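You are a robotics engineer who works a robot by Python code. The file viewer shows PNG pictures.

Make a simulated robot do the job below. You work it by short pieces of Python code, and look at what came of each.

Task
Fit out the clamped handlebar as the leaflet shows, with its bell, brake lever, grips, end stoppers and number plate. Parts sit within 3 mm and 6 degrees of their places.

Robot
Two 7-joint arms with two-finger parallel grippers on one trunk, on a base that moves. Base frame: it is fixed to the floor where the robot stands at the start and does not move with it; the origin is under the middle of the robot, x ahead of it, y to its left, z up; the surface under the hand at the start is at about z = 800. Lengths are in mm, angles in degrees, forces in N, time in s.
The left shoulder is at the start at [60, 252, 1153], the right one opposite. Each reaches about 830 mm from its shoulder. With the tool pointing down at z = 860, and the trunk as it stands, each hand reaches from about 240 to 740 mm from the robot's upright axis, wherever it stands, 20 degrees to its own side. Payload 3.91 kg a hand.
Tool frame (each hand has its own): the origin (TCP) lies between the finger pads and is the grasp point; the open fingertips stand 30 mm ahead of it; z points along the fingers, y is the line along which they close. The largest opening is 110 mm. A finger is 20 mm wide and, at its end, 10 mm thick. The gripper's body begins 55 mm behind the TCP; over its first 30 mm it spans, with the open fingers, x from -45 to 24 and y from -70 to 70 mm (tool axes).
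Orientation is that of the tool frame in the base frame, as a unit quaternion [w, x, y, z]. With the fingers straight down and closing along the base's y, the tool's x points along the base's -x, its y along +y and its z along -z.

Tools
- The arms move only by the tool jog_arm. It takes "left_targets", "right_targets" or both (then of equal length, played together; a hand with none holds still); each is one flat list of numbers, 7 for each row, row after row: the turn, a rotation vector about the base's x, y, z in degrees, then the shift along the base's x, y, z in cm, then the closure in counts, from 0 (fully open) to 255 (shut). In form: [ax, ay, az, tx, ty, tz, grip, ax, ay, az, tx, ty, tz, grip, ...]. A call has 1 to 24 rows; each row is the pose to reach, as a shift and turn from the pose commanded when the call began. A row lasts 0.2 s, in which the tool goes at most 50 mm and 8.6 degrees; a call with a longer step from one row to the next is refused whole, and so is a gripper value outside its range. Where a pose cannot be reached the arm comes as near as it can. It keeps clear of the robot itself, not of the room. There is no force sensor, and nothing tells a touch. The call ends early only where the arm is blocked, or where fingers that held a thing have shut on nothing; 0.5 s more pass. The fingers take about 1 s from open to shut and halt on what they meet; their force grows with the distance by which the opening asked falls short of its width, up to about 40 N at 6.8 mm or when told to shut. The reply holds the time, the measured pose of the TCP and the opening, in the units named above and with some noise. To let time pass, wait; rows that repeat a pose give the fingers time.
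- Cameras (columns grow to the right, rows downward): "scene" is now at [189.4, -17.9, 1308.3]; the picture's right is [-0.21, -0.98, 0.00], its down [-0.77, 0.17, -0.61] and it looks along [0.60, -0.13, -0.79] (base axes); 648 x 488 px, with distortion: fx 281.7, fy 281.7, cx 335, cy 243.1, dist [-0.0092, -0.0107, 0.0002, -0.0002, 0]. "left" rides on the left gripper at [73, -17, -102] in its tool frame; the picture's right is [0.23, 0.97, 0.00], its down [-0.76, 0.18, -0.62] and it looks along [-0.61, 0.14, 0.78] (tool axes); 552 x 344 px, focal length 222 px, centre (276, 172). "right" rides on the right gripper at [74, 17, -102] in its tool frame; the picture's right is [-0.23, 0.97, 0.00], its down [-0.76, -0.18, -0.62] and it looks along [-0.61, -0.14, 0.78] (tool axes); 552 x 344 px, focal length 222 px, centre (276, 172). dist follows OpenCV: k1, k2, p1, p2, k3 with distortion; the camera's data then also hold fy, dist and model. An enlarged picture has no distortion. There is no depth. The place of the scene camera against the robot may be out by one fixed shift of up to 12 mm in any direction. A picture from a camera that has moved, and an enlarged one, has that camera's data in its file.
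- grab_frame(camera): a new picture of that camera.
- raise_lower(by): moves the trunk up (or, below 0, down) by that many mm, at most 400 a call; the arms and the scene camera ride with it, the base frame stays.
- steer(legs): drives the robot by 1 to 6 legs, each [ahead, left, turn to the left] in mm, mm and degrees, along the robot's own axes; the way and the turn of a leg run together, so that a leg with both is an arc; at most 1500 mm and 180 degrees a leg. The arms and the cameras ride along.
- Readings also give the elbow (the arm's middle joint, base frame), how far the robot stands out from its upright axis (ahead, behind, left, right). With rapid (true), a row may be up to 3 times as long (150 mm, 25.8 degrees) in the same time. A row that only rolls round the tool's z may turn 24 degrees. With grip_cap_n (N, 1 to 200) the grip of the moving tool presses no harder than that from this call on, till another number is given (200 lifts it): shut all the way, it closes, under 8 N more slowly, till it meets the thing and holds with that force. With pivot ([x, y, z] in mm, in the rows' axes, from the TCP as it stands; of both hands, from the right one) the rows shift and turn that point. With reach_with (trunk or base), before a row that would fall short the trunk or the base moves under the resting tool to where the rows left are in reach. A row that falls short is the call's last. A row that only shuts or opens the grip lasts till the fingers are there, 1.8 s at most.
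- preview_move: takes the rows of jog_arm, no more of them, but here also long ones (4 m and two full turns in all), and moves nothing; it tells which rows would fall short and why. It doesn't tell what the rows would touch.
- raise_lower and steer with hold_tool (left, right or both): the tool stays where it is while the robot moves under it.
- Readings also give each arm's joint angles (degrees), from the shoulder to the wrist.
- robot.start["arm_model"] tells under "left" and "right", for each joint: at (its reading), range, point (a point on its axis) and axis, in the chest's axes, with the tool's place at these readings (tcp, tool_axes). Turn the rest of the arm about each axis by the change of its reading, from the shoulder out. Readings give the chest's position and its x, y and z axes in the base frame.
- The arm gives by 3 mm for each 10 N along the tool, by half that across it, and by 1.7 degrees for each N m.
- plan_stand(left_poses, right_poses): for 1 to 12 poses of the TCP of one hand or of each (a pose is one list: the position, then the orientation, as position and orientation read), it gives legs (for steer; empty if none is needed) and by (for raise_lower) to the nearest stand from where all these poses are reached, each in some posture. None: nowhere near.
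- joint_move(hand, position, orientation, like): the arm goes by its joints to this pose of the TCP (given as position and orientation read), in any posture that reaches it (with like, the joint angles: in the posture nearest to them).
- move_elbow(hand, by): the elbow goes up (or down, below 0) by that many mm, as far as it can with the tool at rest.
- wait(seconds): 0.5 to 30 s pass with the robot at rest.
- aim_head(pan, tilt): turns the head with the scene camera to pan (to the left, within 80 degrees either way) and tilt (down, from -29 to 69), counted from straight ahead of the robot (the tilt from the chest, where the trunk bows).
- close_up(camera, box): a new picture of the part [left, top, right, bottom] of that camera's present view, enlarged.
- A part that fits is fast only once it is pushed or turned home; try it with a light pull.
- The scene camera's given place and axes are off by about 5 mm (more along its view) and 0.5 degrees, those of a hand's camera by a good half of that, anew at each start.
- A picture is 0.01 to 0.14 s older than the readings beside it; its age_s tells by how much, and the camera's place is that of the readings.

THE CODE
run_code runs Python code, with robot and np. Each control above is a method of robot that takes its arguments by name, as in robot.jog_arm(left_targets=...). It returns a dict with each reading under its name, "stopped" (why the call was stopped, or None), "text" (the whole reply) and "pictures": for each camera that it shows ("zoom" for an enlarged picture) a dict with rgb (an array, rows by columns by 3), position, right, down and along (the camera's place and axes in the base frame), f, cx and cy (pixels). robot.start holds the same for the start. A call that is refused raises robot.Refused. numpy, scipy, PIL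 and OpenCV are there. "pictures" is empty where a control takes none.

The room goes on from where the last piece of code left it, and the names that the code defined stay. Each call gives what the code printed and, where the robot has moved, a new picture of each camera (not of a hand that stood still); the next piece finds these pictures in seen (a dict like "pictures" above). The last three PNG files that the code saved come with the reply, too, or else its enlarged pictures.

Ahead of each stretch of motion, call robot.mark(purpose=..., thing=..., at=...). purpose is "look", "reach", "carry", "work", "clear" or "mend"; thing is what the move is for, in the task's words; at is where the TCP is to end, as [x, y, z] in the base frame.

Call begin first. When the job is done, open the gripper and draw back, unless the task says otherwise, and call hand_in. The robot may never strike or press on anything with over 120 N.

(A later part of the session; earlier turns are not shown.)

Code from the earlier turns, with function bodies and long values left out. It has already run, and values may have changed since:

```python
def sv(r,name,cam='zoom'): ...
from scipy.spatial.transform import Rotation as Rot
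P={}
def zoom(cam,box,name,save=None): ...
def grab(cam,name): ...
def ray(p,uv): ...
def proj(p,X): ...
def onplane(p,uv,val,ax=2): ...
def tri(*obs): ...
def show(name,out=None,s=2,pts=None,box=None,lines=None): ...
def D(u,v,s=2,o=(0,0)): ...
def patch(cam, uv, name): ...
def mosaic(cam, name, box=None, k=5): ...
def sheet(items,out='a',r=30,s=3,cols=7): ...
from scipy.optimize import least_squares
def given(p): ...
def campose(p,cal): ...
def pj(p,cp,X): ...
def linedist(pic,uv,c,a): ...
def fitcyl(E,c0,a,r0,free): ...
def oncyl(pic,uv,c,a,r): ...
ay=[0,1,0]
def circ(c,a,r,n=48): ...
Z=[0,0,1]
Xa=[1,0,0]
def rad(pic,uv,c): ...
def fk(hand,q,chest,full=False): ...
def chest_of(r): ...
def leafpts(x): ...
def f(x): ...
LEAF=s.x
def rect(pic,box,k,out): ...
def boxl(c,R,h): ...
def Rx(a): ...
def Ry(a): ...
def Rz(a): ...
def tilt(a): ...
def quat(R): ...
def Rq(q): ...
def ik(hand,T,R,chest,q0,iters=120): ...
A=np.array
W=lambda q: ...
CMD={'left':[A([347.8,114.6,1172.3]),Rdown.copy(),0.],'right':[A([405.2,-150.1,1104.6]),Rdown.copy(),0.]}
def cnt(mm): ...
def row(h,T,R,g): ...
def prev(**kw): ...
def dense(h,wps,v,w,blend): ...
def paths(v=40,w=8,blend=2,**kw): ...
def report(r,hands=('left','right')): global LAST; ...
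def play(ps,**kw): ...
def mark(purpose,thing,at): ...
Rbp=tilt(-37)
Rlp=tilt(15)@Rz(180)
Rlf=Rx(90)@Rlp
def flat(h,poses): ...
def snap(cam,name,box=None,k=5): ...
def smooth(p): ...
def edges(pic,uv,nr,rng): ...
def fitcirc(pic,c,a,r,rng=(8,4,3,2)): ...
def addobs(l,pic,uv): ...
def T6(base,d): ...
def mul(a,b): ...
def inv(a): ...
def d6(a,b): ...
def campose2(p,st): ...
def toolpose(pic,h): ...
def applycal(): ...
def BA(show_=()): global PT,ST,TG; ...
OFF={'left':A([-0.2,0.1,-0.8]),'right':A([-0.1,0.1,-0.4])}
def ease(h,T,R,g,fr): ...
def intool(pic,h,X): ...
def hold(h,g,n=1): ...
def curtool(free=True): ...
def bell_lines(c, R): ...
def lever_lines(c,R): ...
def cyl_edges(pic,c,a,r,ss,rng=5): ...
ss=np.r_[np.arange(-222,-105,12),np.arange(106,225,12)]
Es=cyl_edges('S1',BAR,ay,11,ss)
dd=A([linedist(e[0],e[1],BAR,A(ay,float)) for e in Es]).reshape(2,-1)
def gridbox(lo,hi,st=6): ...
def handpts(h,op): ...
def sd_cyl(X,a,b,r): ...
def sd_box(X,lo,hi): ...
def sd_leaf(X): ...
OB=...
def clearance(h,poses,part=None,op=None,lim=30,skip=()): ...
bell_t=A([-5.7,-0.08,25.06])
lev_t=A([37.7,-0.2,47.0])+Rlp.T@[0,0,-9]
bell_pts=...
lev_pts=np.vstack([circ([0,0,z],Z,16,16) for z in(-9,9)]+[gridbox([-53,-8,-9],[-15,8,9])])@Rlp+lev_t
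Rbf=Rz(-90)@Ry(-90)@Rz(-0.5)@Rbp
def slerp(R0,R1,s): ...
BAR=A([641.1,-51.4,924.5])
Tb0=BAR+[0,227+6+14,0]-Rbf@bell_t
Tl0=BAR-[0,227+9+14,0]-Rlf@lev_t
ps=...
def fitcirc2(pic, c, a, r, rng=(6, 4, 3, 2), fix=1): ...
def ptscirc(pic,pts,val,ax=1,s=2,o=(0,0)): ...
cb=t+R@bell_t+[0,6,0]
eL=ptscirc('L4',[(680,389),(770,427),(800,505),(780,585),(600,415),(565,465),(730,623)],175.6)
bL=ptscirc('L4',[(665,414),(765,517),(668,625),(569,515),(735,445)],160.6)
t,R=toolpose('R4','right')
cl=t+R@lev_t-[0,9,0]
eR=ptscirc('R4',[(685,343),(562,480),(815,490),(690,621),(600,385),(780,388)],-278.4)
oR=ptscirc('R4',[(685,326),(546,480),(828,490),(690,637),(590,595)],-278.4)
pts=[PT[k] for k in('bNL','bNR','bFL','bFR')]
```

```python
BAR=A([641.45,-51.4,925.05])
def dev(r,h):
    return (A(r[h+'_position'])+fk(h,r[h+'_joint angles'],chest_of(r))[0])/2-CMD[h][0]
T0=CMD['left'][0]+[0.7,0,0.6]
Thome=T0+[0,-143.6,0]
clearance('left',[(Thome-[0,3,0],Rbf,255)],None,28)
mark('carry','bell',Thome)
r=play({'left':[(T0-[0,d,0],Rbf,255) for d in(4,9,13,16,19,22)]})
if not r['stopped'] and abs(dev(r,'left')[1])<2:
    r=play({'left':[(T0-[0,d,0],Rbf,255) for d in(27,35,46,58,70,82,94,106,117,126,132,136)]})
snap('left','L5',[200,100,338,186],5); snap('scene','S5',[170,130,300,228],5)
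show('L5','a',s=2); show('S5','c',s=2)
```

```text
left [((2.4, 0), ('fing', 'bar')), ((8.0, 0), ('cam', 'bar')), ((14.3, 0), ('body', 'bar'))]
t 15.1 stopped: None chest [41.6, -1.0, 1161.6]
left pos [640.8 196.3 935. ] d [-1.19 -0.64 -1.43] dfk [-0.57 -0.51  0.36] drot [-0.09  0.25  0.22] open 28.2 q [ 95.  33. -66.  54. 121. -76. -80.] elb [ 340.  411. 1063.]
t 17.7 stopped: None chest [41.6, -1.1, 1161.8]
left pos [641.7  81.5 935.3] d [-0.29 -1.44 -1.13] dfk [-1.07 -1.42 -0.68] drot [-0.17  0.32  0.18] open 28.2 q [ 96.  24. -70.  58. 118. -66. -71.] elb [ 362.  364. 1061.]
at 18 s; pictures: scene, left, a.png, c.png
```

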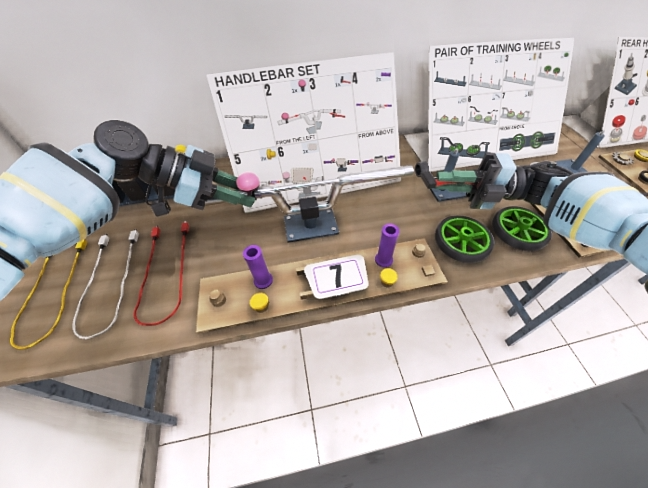

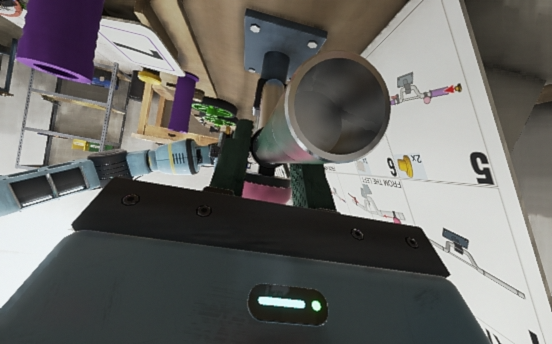

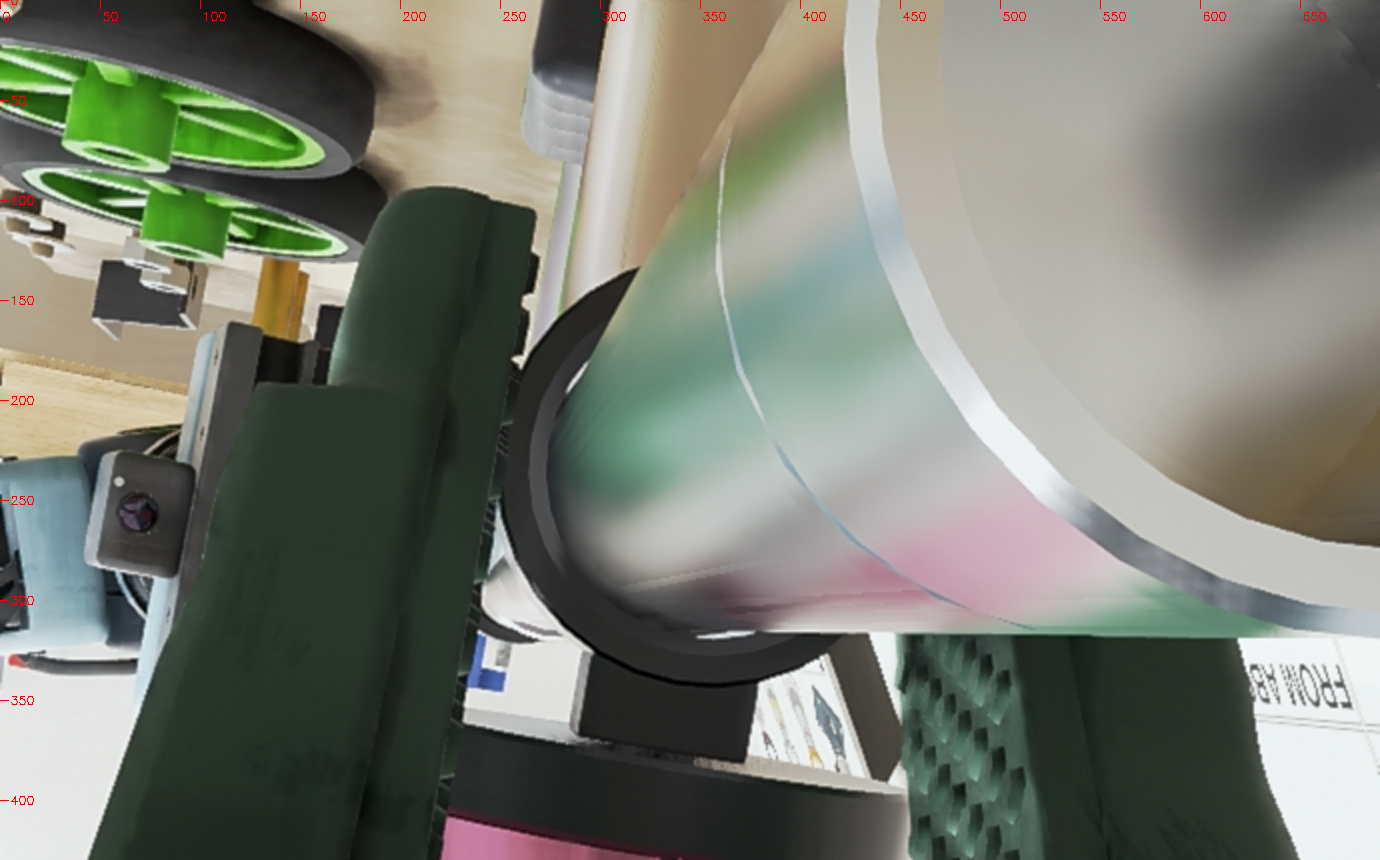

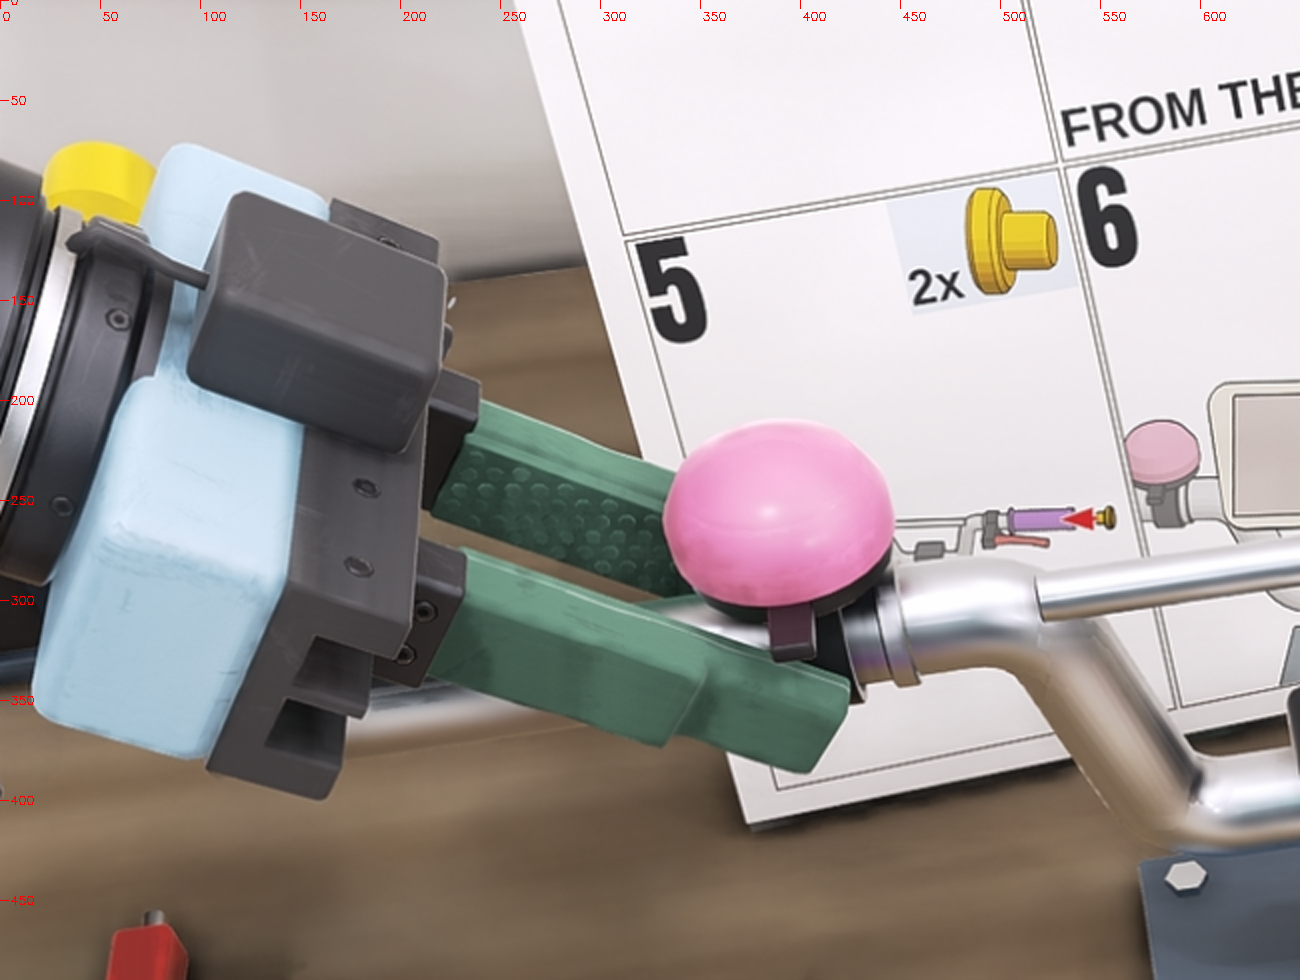

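```python
im7=rect('S1',[211,45,311,95],14,'a'); im8=rect('S1',[311,45,411,85],14,'b'); im6=rect('S1',[110,5,210,90],12,'c')
```

```text
at 18 s; pictures: a.png, b.png, c.png
```

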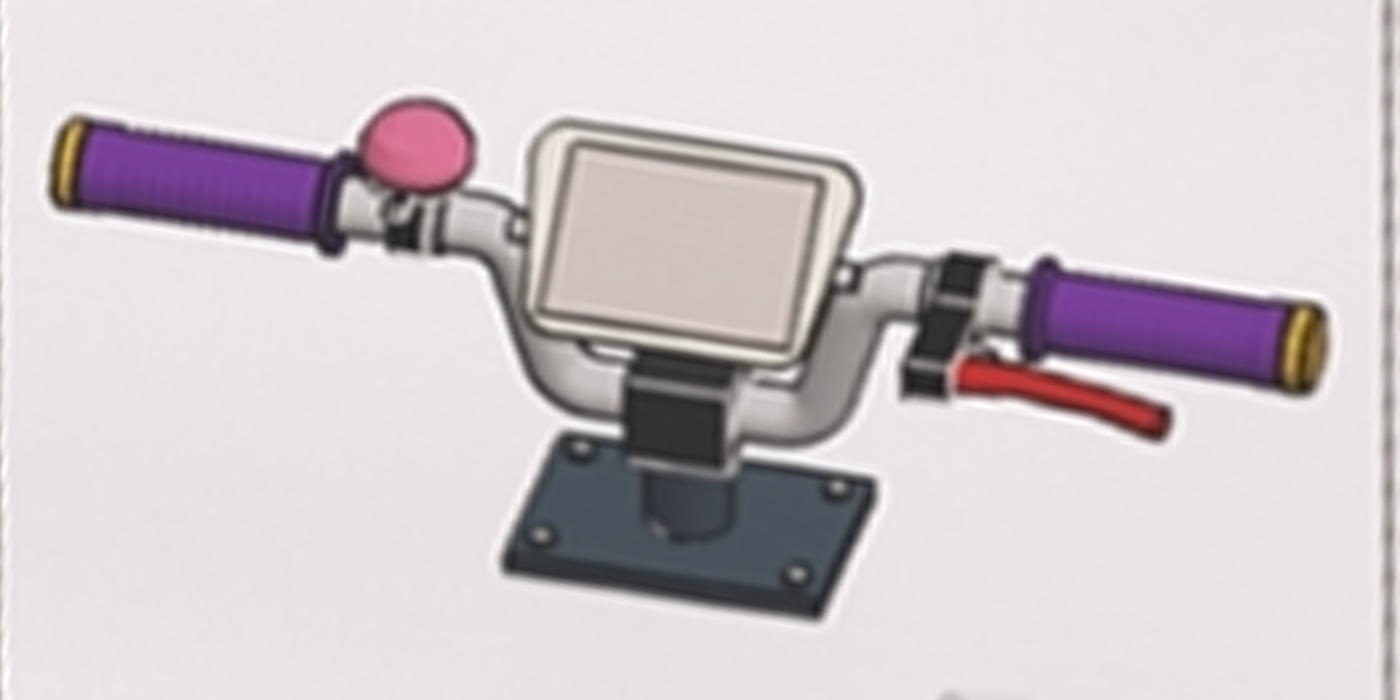

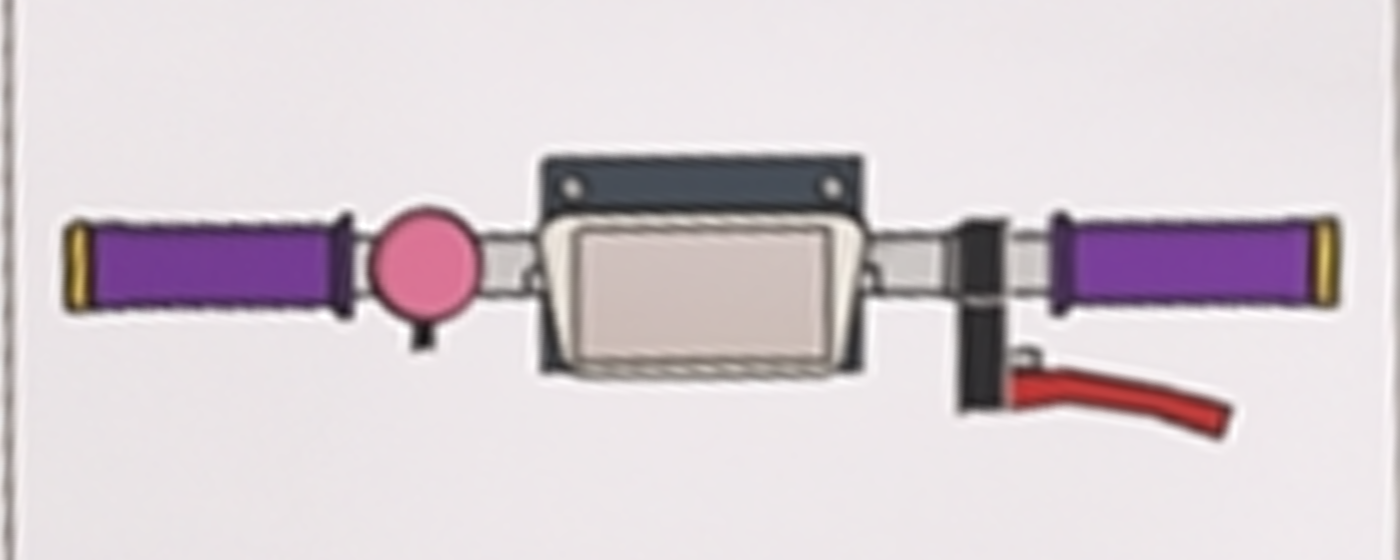

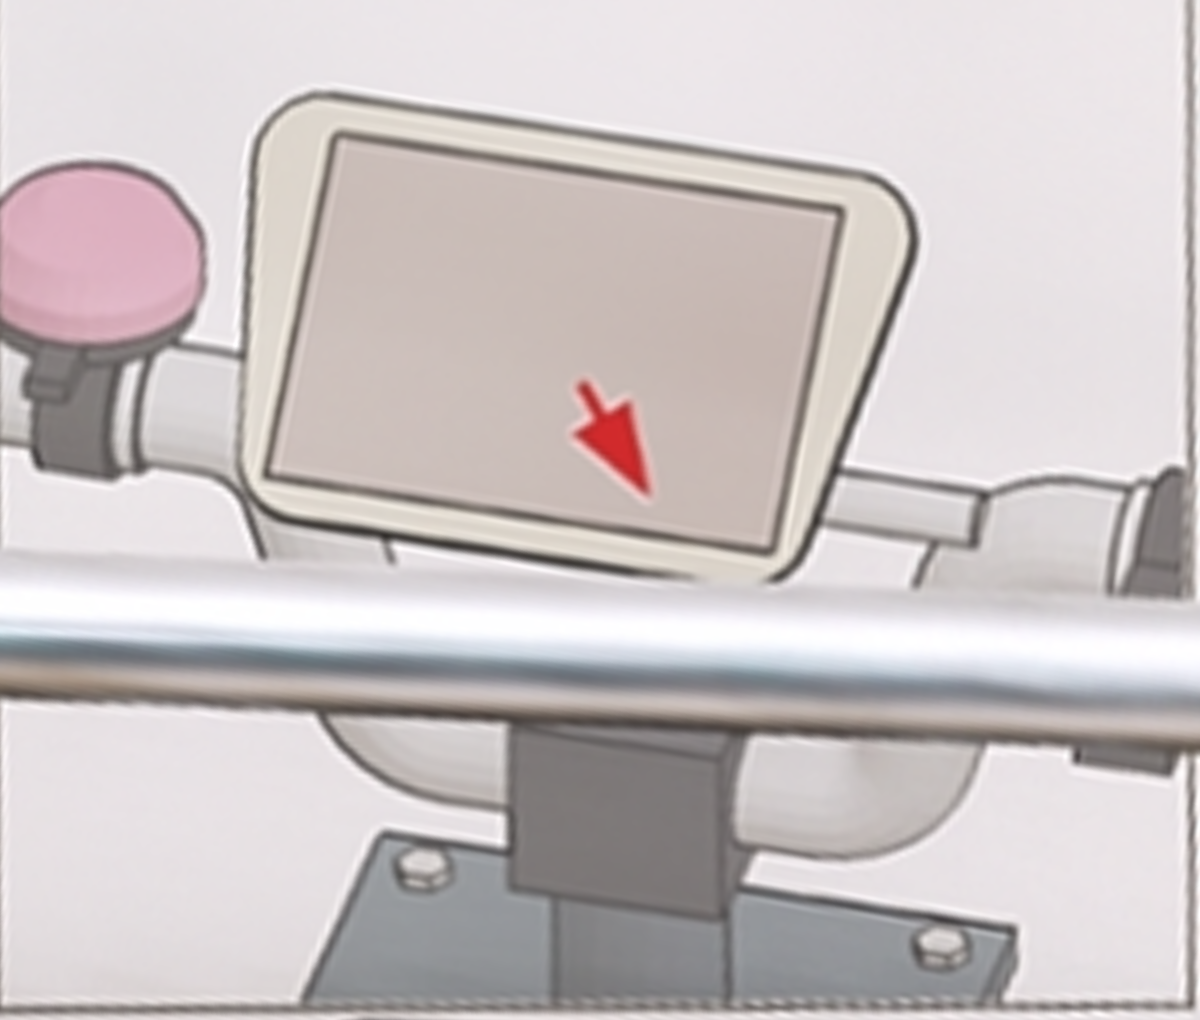

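```python
mark('work','bell',Thome)
r=play({'left':[(T0-[0,d,0],Rbf,255) for d in(139,141.5,143.5,145,146.5,147.6)]})
snap('left','L6',[230,40,400,186],4); snap('scene','S6',[200,150,308,231],6)
def bellfit(pic):
    t,R=toolpose(pic,'left'); cb=t+R@(bell_t+Rbp.T@[0,0,6]); return cb,R@Rbp.T
cb,Rb=bellfit('L6'); print(cb)
show('L6','a',s=2,lines=bell_lines(cb,Rb)[:1]+[circ(BAR+[0,227,0],ay,9.37),circ(BAR+[0,227,0],ay,10.5)]); show('S6','c',s=4,box=(200,100,460,330),lines=bell_lines(BAR+[0,109,0],Rz(-90)@Ry(-90)))
```

```text
t 19.2 stopped: None chest [41.6, 2.1, 1161.5]
left pos [642.3  76.4 935.6] d [ 0.31  5.06 -0.83] dfk [-0.26  5.91 -0.15] drot [0.09 0.21 0.15] open 28.2 q [ 96.  24. -70.  57. 118. -66. -70.] elb [ 363.  359. 1060.]
[642.03  59.39 925.4 ]
at 19 s; pictures: scene, left, a.png, c.png
```

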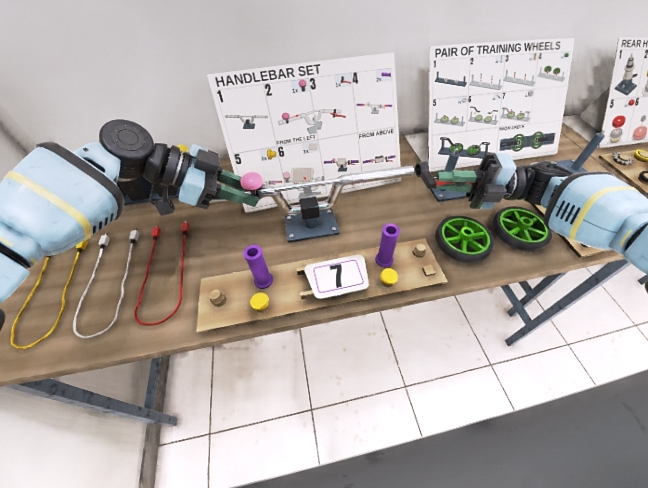

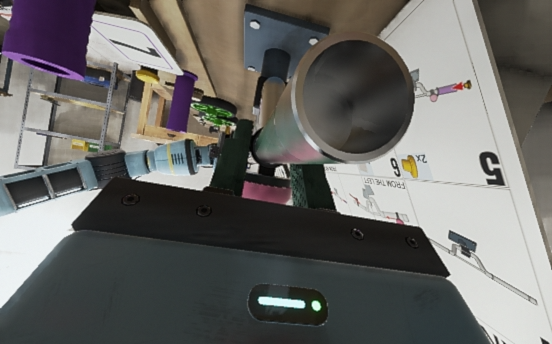

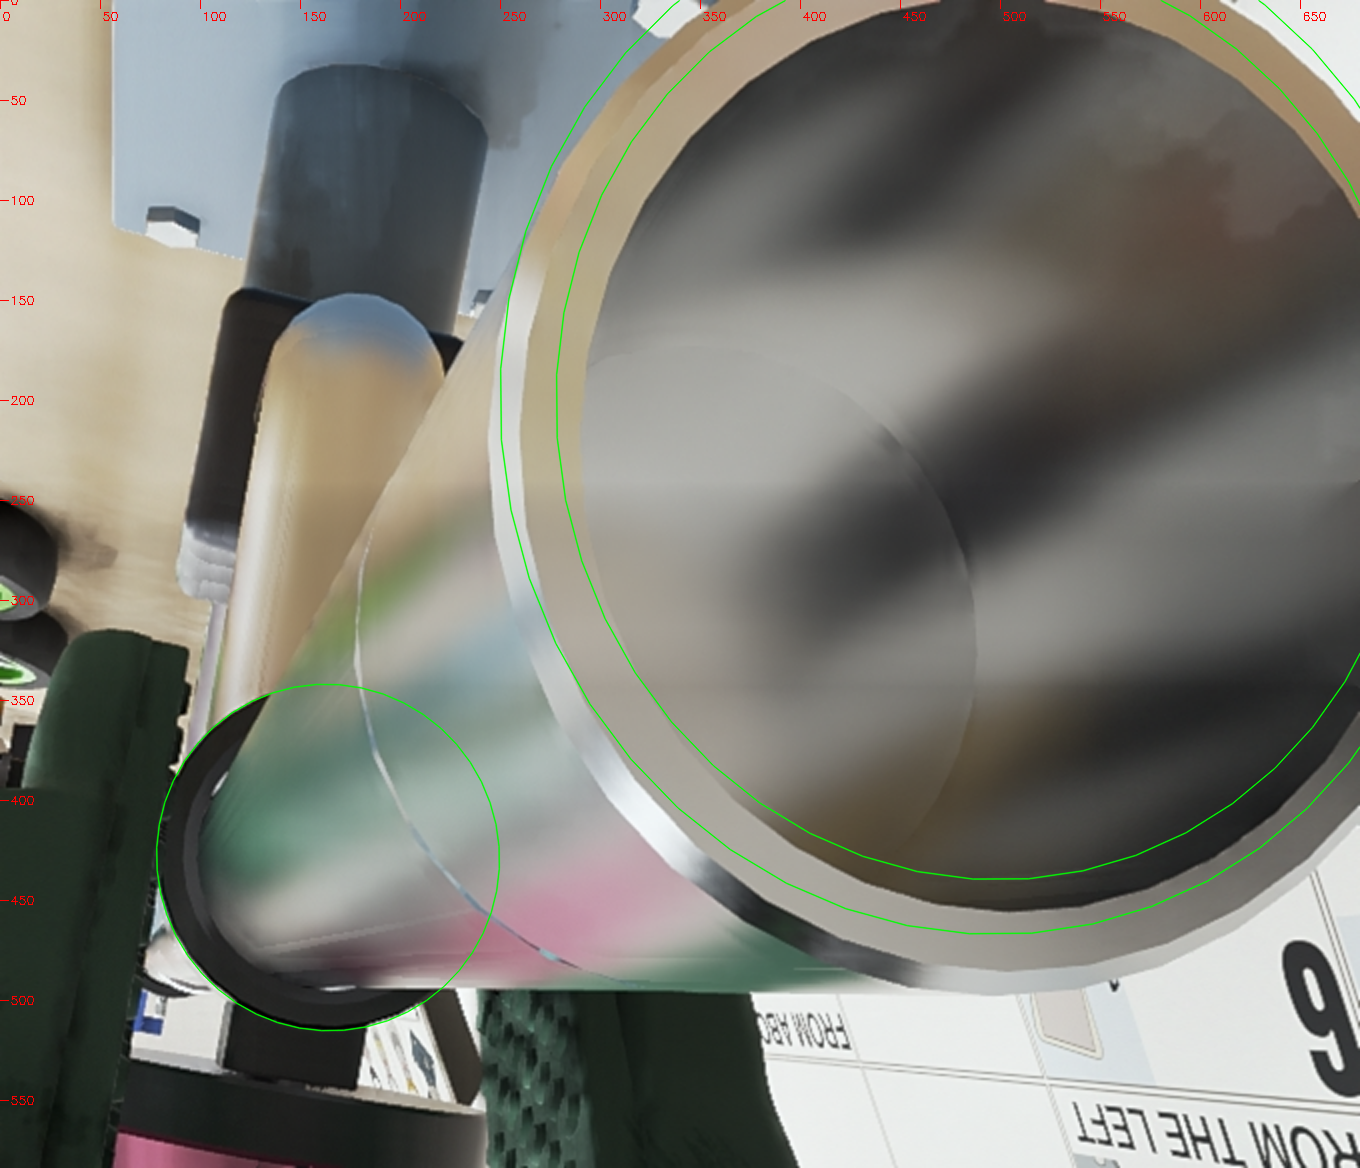

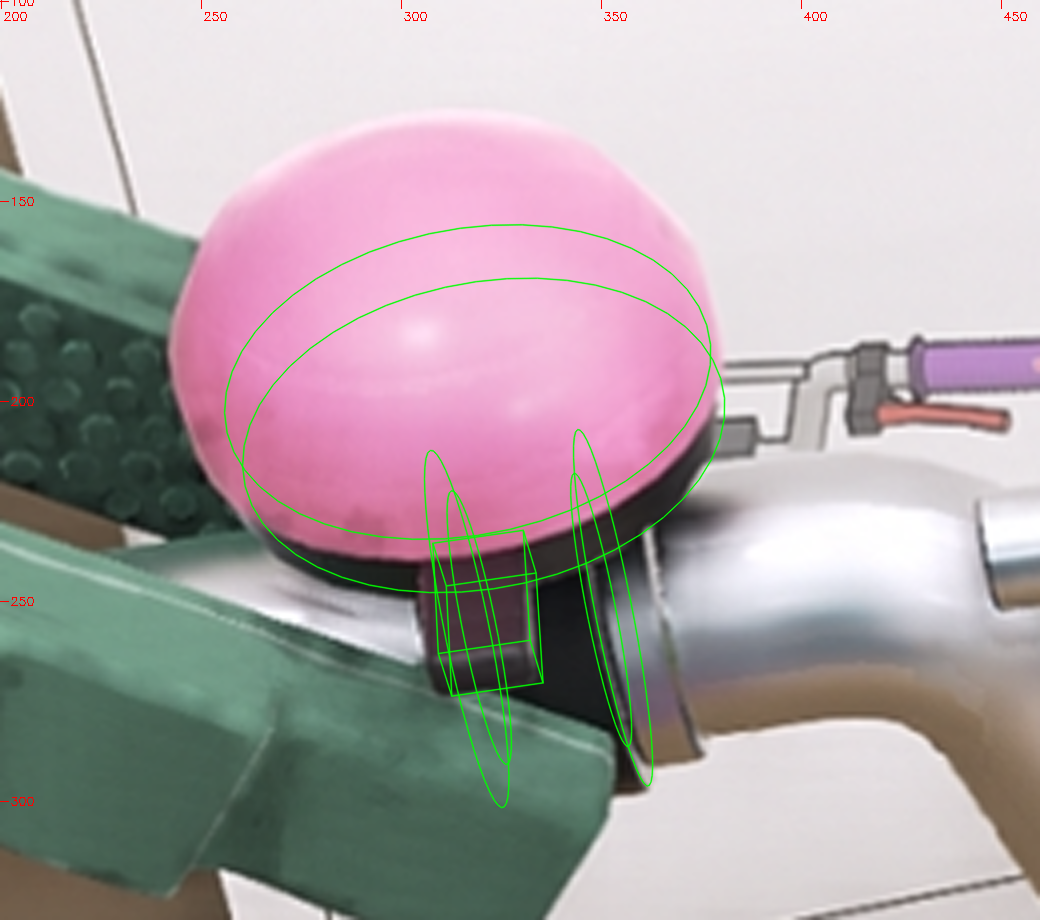

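```python
r=play({'left':[(T0-[0,d,0],Rbf,255) for d in(144,141,139)]})
snap('scene','S7',[200,150,308,231],6); p=grab('left','L7')
show('S7','c',s=4,box=(200,100,460,330),lines=bell_lines(BAR+[0,109,0],Rz(-90)@Ry(-90))[:2])
```

```text
t 20.0 stopped: None chest [42.4, -0.3, 1161.4]
left pos [642.3  76.5 935.6] d [ 0.31 -3.44 -0.83] dfk [ 0.16 -3.67 -0.96] drot [-0.09  0.32 -0.  ] open 28.2 q [ 96.  24. -70.  57. 118. -66. -70.] elb [ 361.  360. 1059.]
at 20 s; pictures: scene, c.png
```

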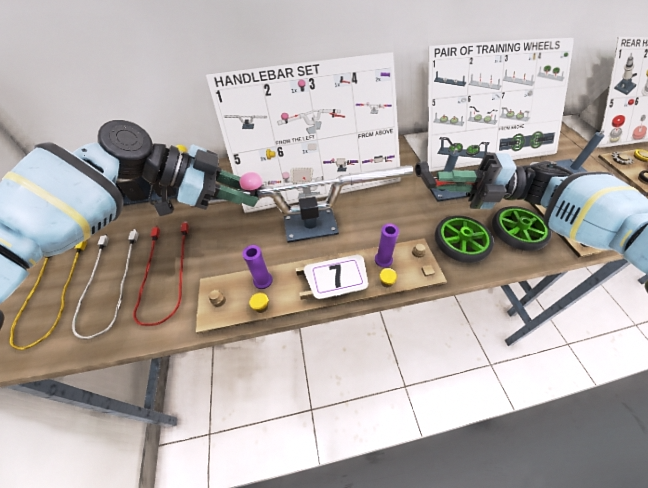

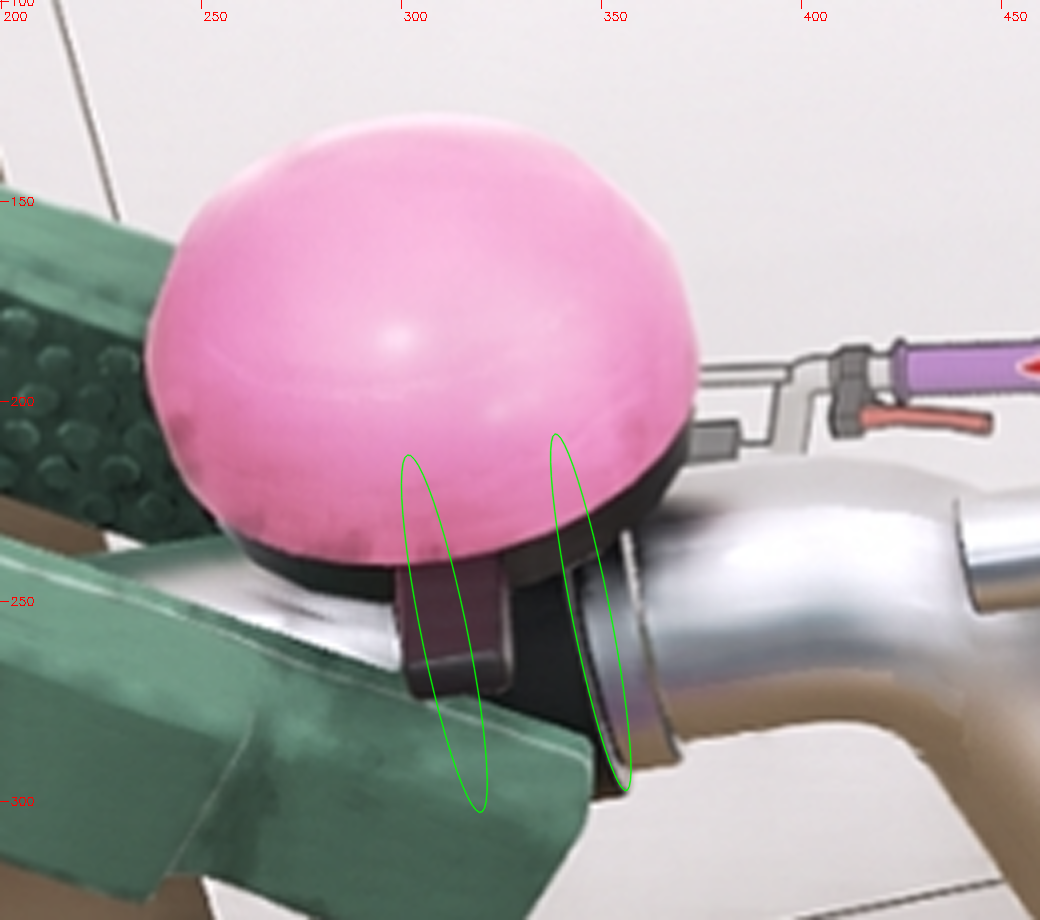

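```python
Tn=T0-[0,142.5,0]; back=-Rbf[:,2]
mark('clear','bell',Tn+70*back)
r=play({'left':[(Tn,Rbf,255),(Tn,Rbf,cnt(52))]+[(Tn+d*back,Rbf,cnt(52)) for d in(6,20,45,70)]})
Tr0=CMD['right'][0]+[0.6,0,0.7]
snap('right','R8',[200,20,338,106],4); snap('scene','S8',[200,150,308,231],6)
t,R=toolpose('R8','right'); cl=t+R@lev_t-[0,9,0]; a=fitcirc2('R8',cl,ay,15.7,(3,2,2)); b=fitcirc2('R8',BAR-[0,227,0],ay,9.37,(3,2,2)); print(a,b,b[0]-a[0])
show('R8','b',s=2,lines=[circ(a[0],ay,a[1]),circ(b[0],ay,b[1])])
show('S8','c',s=4,box=(200,100,460,330),lines=bell_lines(BAR+[0,109,0],Rz(-90)@Ry(-90)))
```

```text
t 21.9 stopped: None chest [42.0, 0.5, 1162.0]
left pos [640.9 132.2 979.6] d [-0.72 -0.15  1.04] dfk [-0.51  1.26  0.39] drot [-0.06  0.21  0.14] open 52.1 q [ 99.  30. -69.  60. 121. -71. -70.] elb [ 352.  397. 1077.]
(array([ 640.88, -310.3 ,  924.33]), np.float64(15.712063099521279), 0.15062390376963533) (array([ 641.71, -278.4 ,  925.38]), np.float64(9.333335094648785), 0.11261641433050434) [ 0.83 31.9   1.06]
at 22 s; pictures: scene, left, b.png, c.png
```

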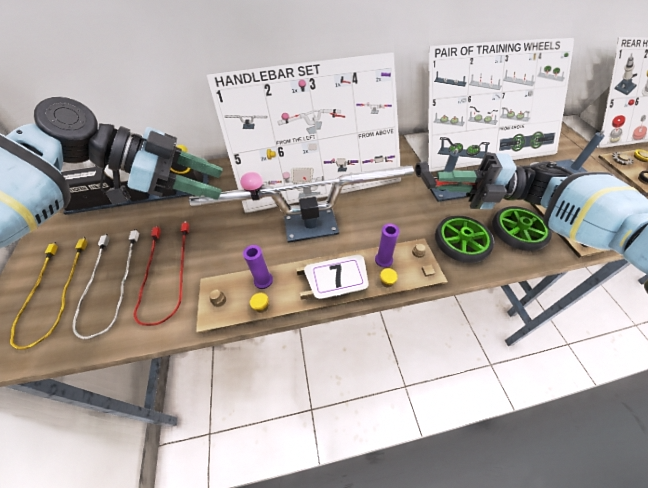

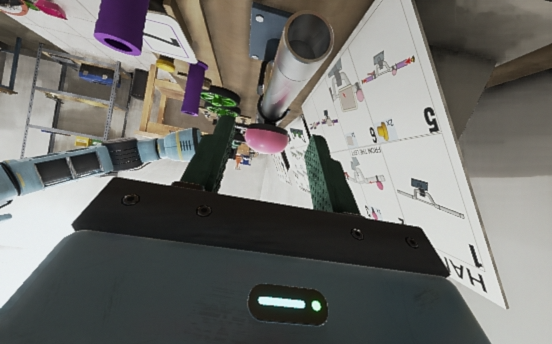

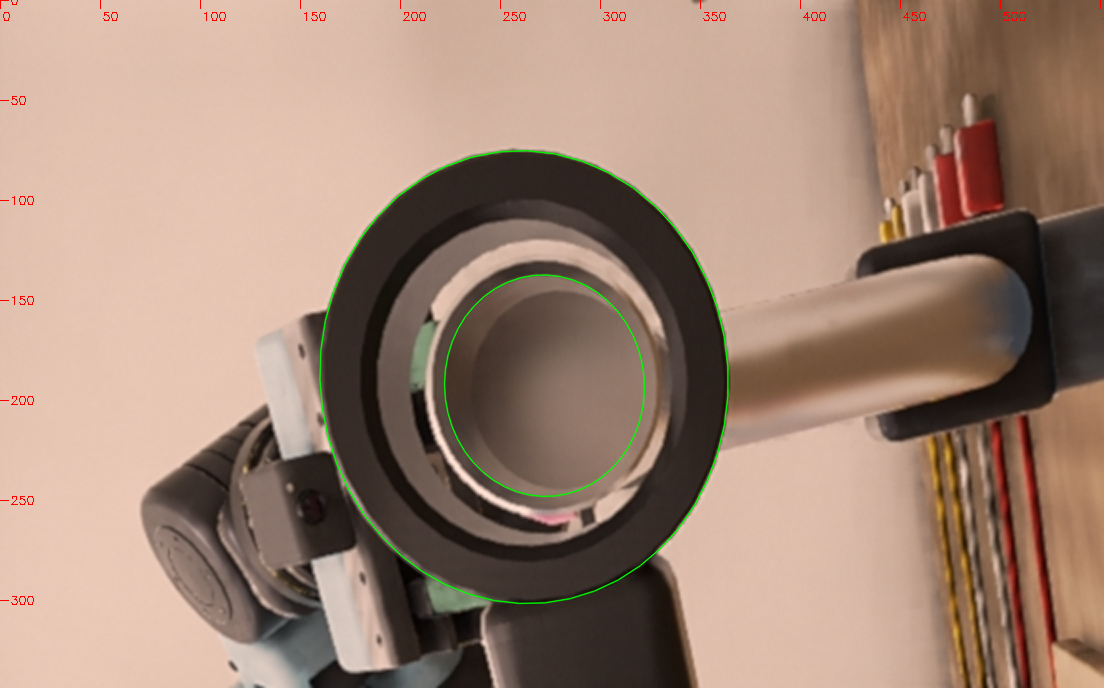

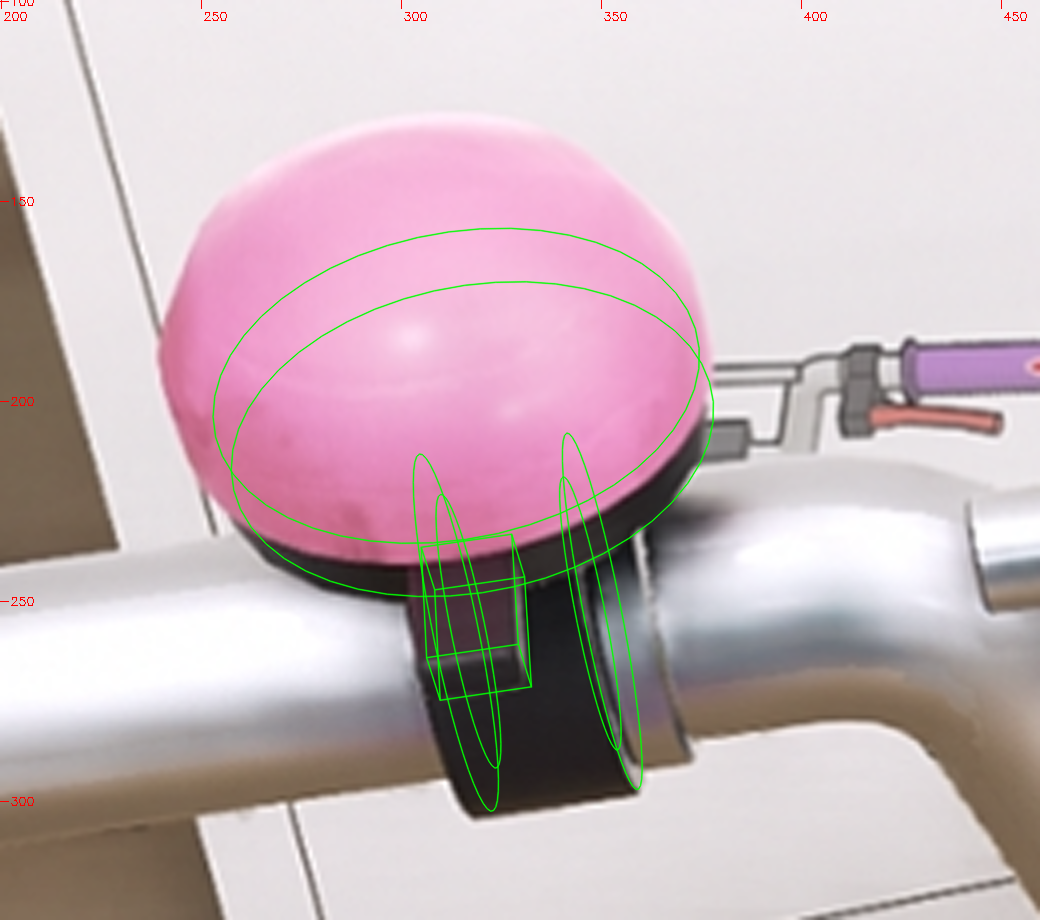

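```python
Tr0=CMD['right'][0]+[0.75,0,0.9]
clearance('right',[(Tr0+[0,147,0],Rlf,255)],None,11)
mark('carry','brake lever',Tr0+[0,143.3,0])
r=play({'right':[(Tr0+[0,d,0],Rlf,255) for d in(4,9,13,16,19,22)]})
if not r['stopped'] and abs(dev(r,'right')[1])<2:
    r=play({'right':[(Tr0+[0,d,0],Rlf,255) for d in(27,35,46,58,70,82,94,106,117,126,133,138)]})
snap('right','R9',[200,20,338,160],4); snap('scene','S9',[310,140,418,221],6)
t,R=toolpose('R9','right'); cl=t+R@lev_t-[0,9,0]; print(cl)
show('R9','a',s=1.6,lines=lever_lines(cl,R@Rlp.T)); show('S9','c',s=2,lines=lever_lines(cl,Rx(90))[:2])
```

```text
right [((12.4, 0), ('cam', 'post')), ((17.0, 0), ('body', 'wheel1')), ((20.1, 0), ('fing', 'bar')), ((23.1, 0), ('cam', 'bar')), ((28.1, 0), ('body', 'bar')), ((28.7, 0), ('wrist', 'wheel2'))]
t 23.4 stopped: None chest [41.9, 0.5, 1162.3]
right pos [ 593.1 -324.3  924.7] d [-0.27 -0.16 -0.9 ] dfk [ 0.55  1.49 -0.92] drot [-0.04 -0.32 -0.11] open 10.5 q [ 78.  51. -66.  56. -10.  73. -19.] elb [ 252. -495. 1027.]
t 26.1 stopped: None chest [42.0, 0.5, 1162.3]
right pos [ 593.9 -208.   924.6] d [ 0.53  0.14 -1.  ] dfk [-0.08  1.55 -0.33] drot [-0.04 -0.32 -0.27] open 10.5 q [ 76.  47. -66.  72. -12.  54. -17.] elb [ 259. -479. 1008.]
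[ 642.03 -172.26  925.41]
at 26 s; pictures: scene, right, a.png, c.png
```

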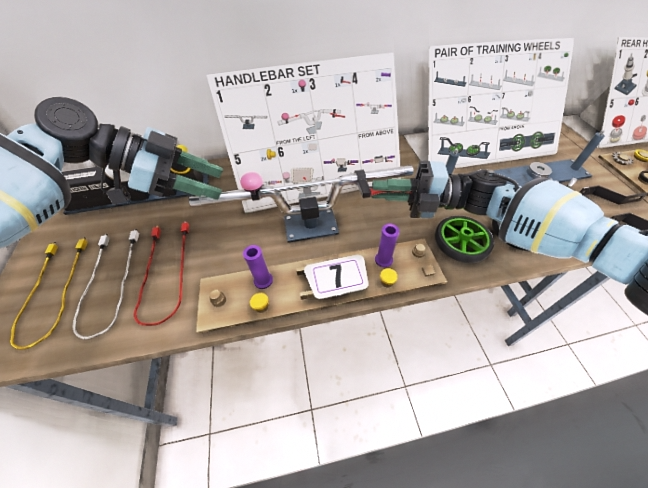

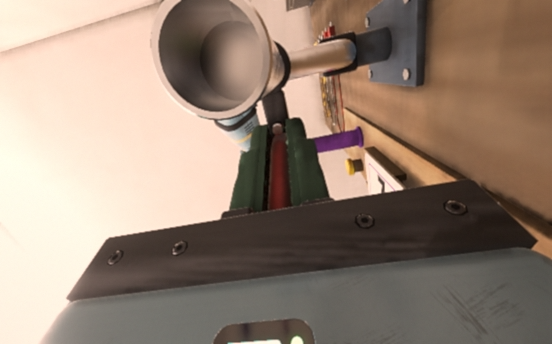

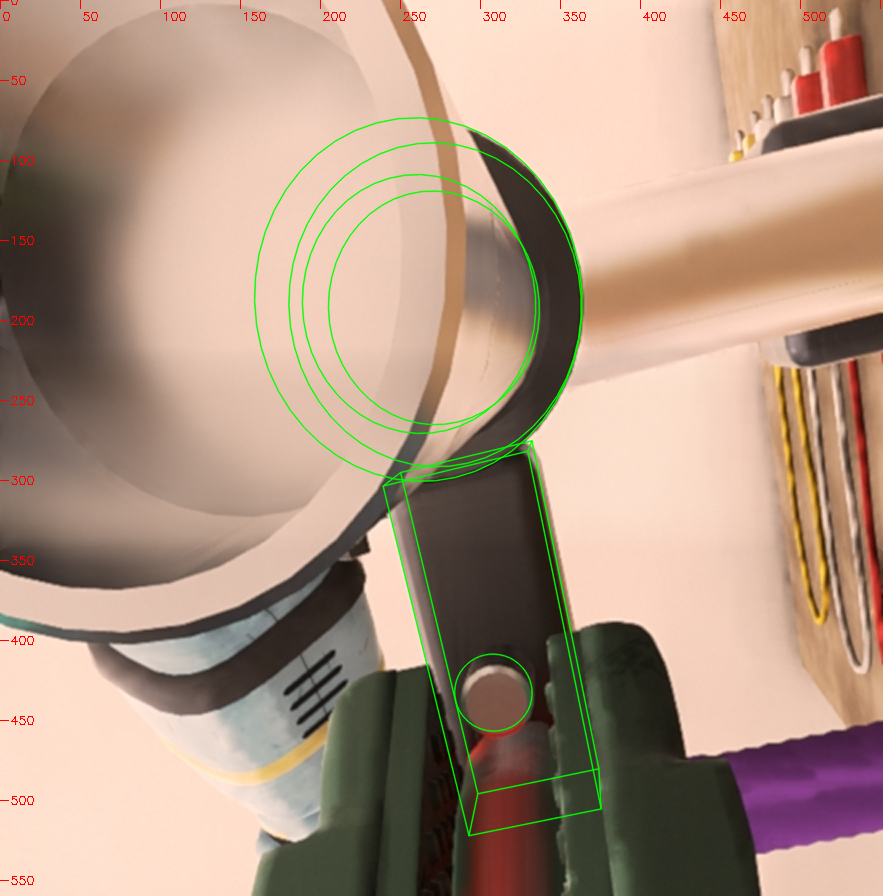

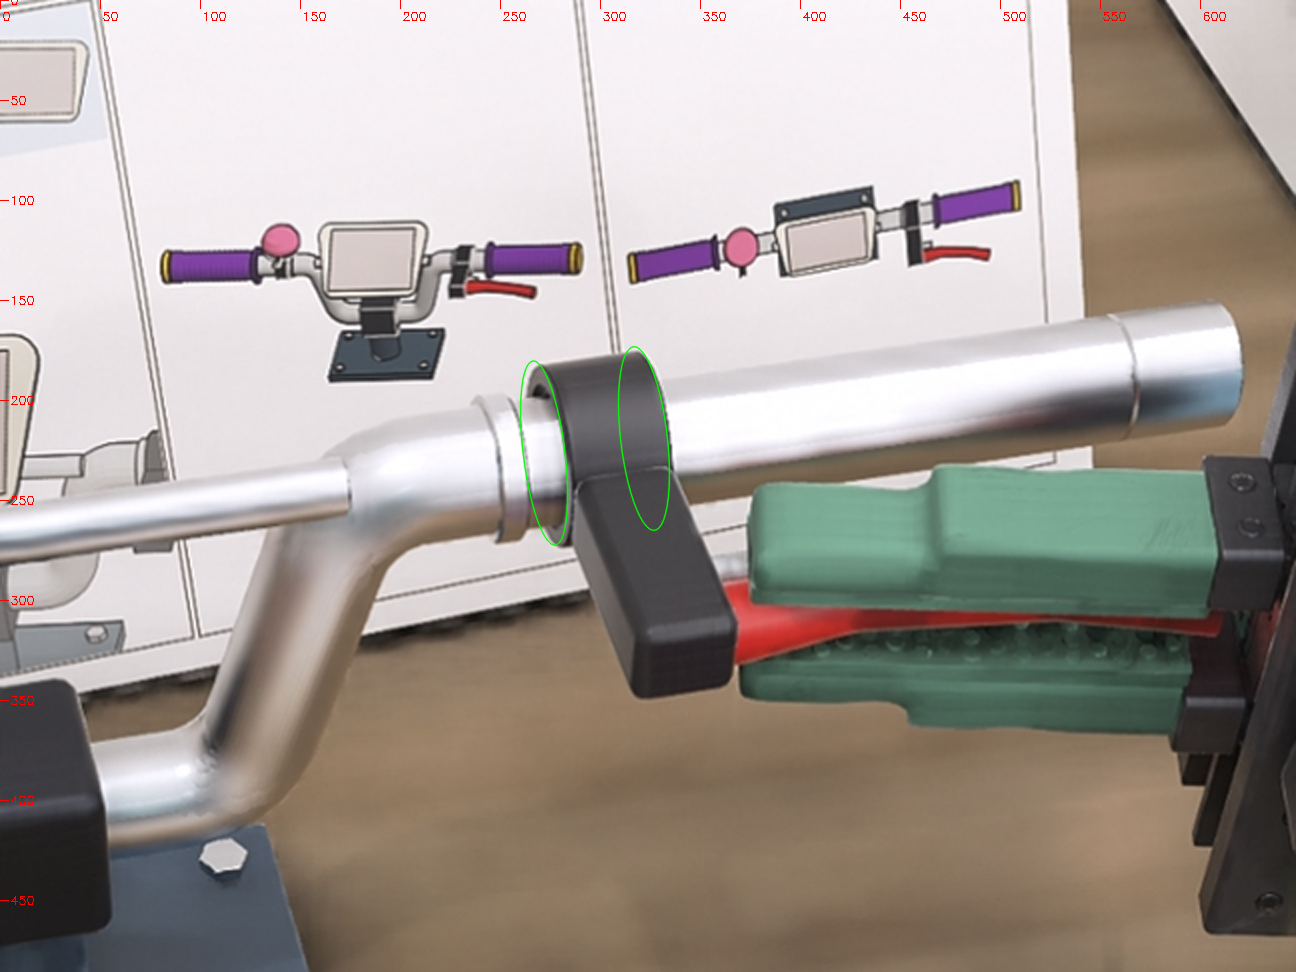

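```python
mark('work','brake lever',Tr0+[0,143.5,0])
r=play({'right':[(Tr0+[0,d,0],Rlf,255) for d in(141,143.5,145.5,147.5,149.5)]})
y1=r['right_position'][1]; dv=dev(r,'right')[1]
snap('scene','S10',[310,140,418,221],6); show('S10','a',s=4,box=(200,140,460,370),lines=lever_lines(BAR-[0,115,0],Rx(90))[:2])
if dv<-3:
    dc=149.5+dv
    r=play({'right':[(Tr0+[0,d,0],Rlf,255) for d in(dc+2,dc-1,dc-3.3)]})
    snap('scene','S11',[310,140,418,221],6); show('S11','b',s=4,box=(200,140,460,370),lines=lever_lines(BAR-[0,115,0],Rx(90)))
```

```text
t 27.3 stopped: None chest [41.3, -0.3, 1161.2]
right pos [ 592.8 -200.3  924.3] d [-0.57 -3.66 -1.3 ] dfk [-0.65 -4.16 -1.5 ] drot [ 0.03 -0.41 -0.37] open 10.5 q [ 76.  47. -66.  73. -13.  52. -17.] elb [ 258. -477. 1008.]
t 28.1 stopped: None chest [42.2, 0.4, 1161.4]
right pos [ 592.9 -200.3  924.3] d [-0.47  3.55 -1.3 ] dfk [-0.22  3.08 -1.35] drot [ 0.04 -0.33 -0.29] open 10.5 q [ 76.  47. -66.  73. -13.  53. -17.] elb [ 260. -476. 1006.]
at 28 s; pictures: scene, right, a.png, b.png
```

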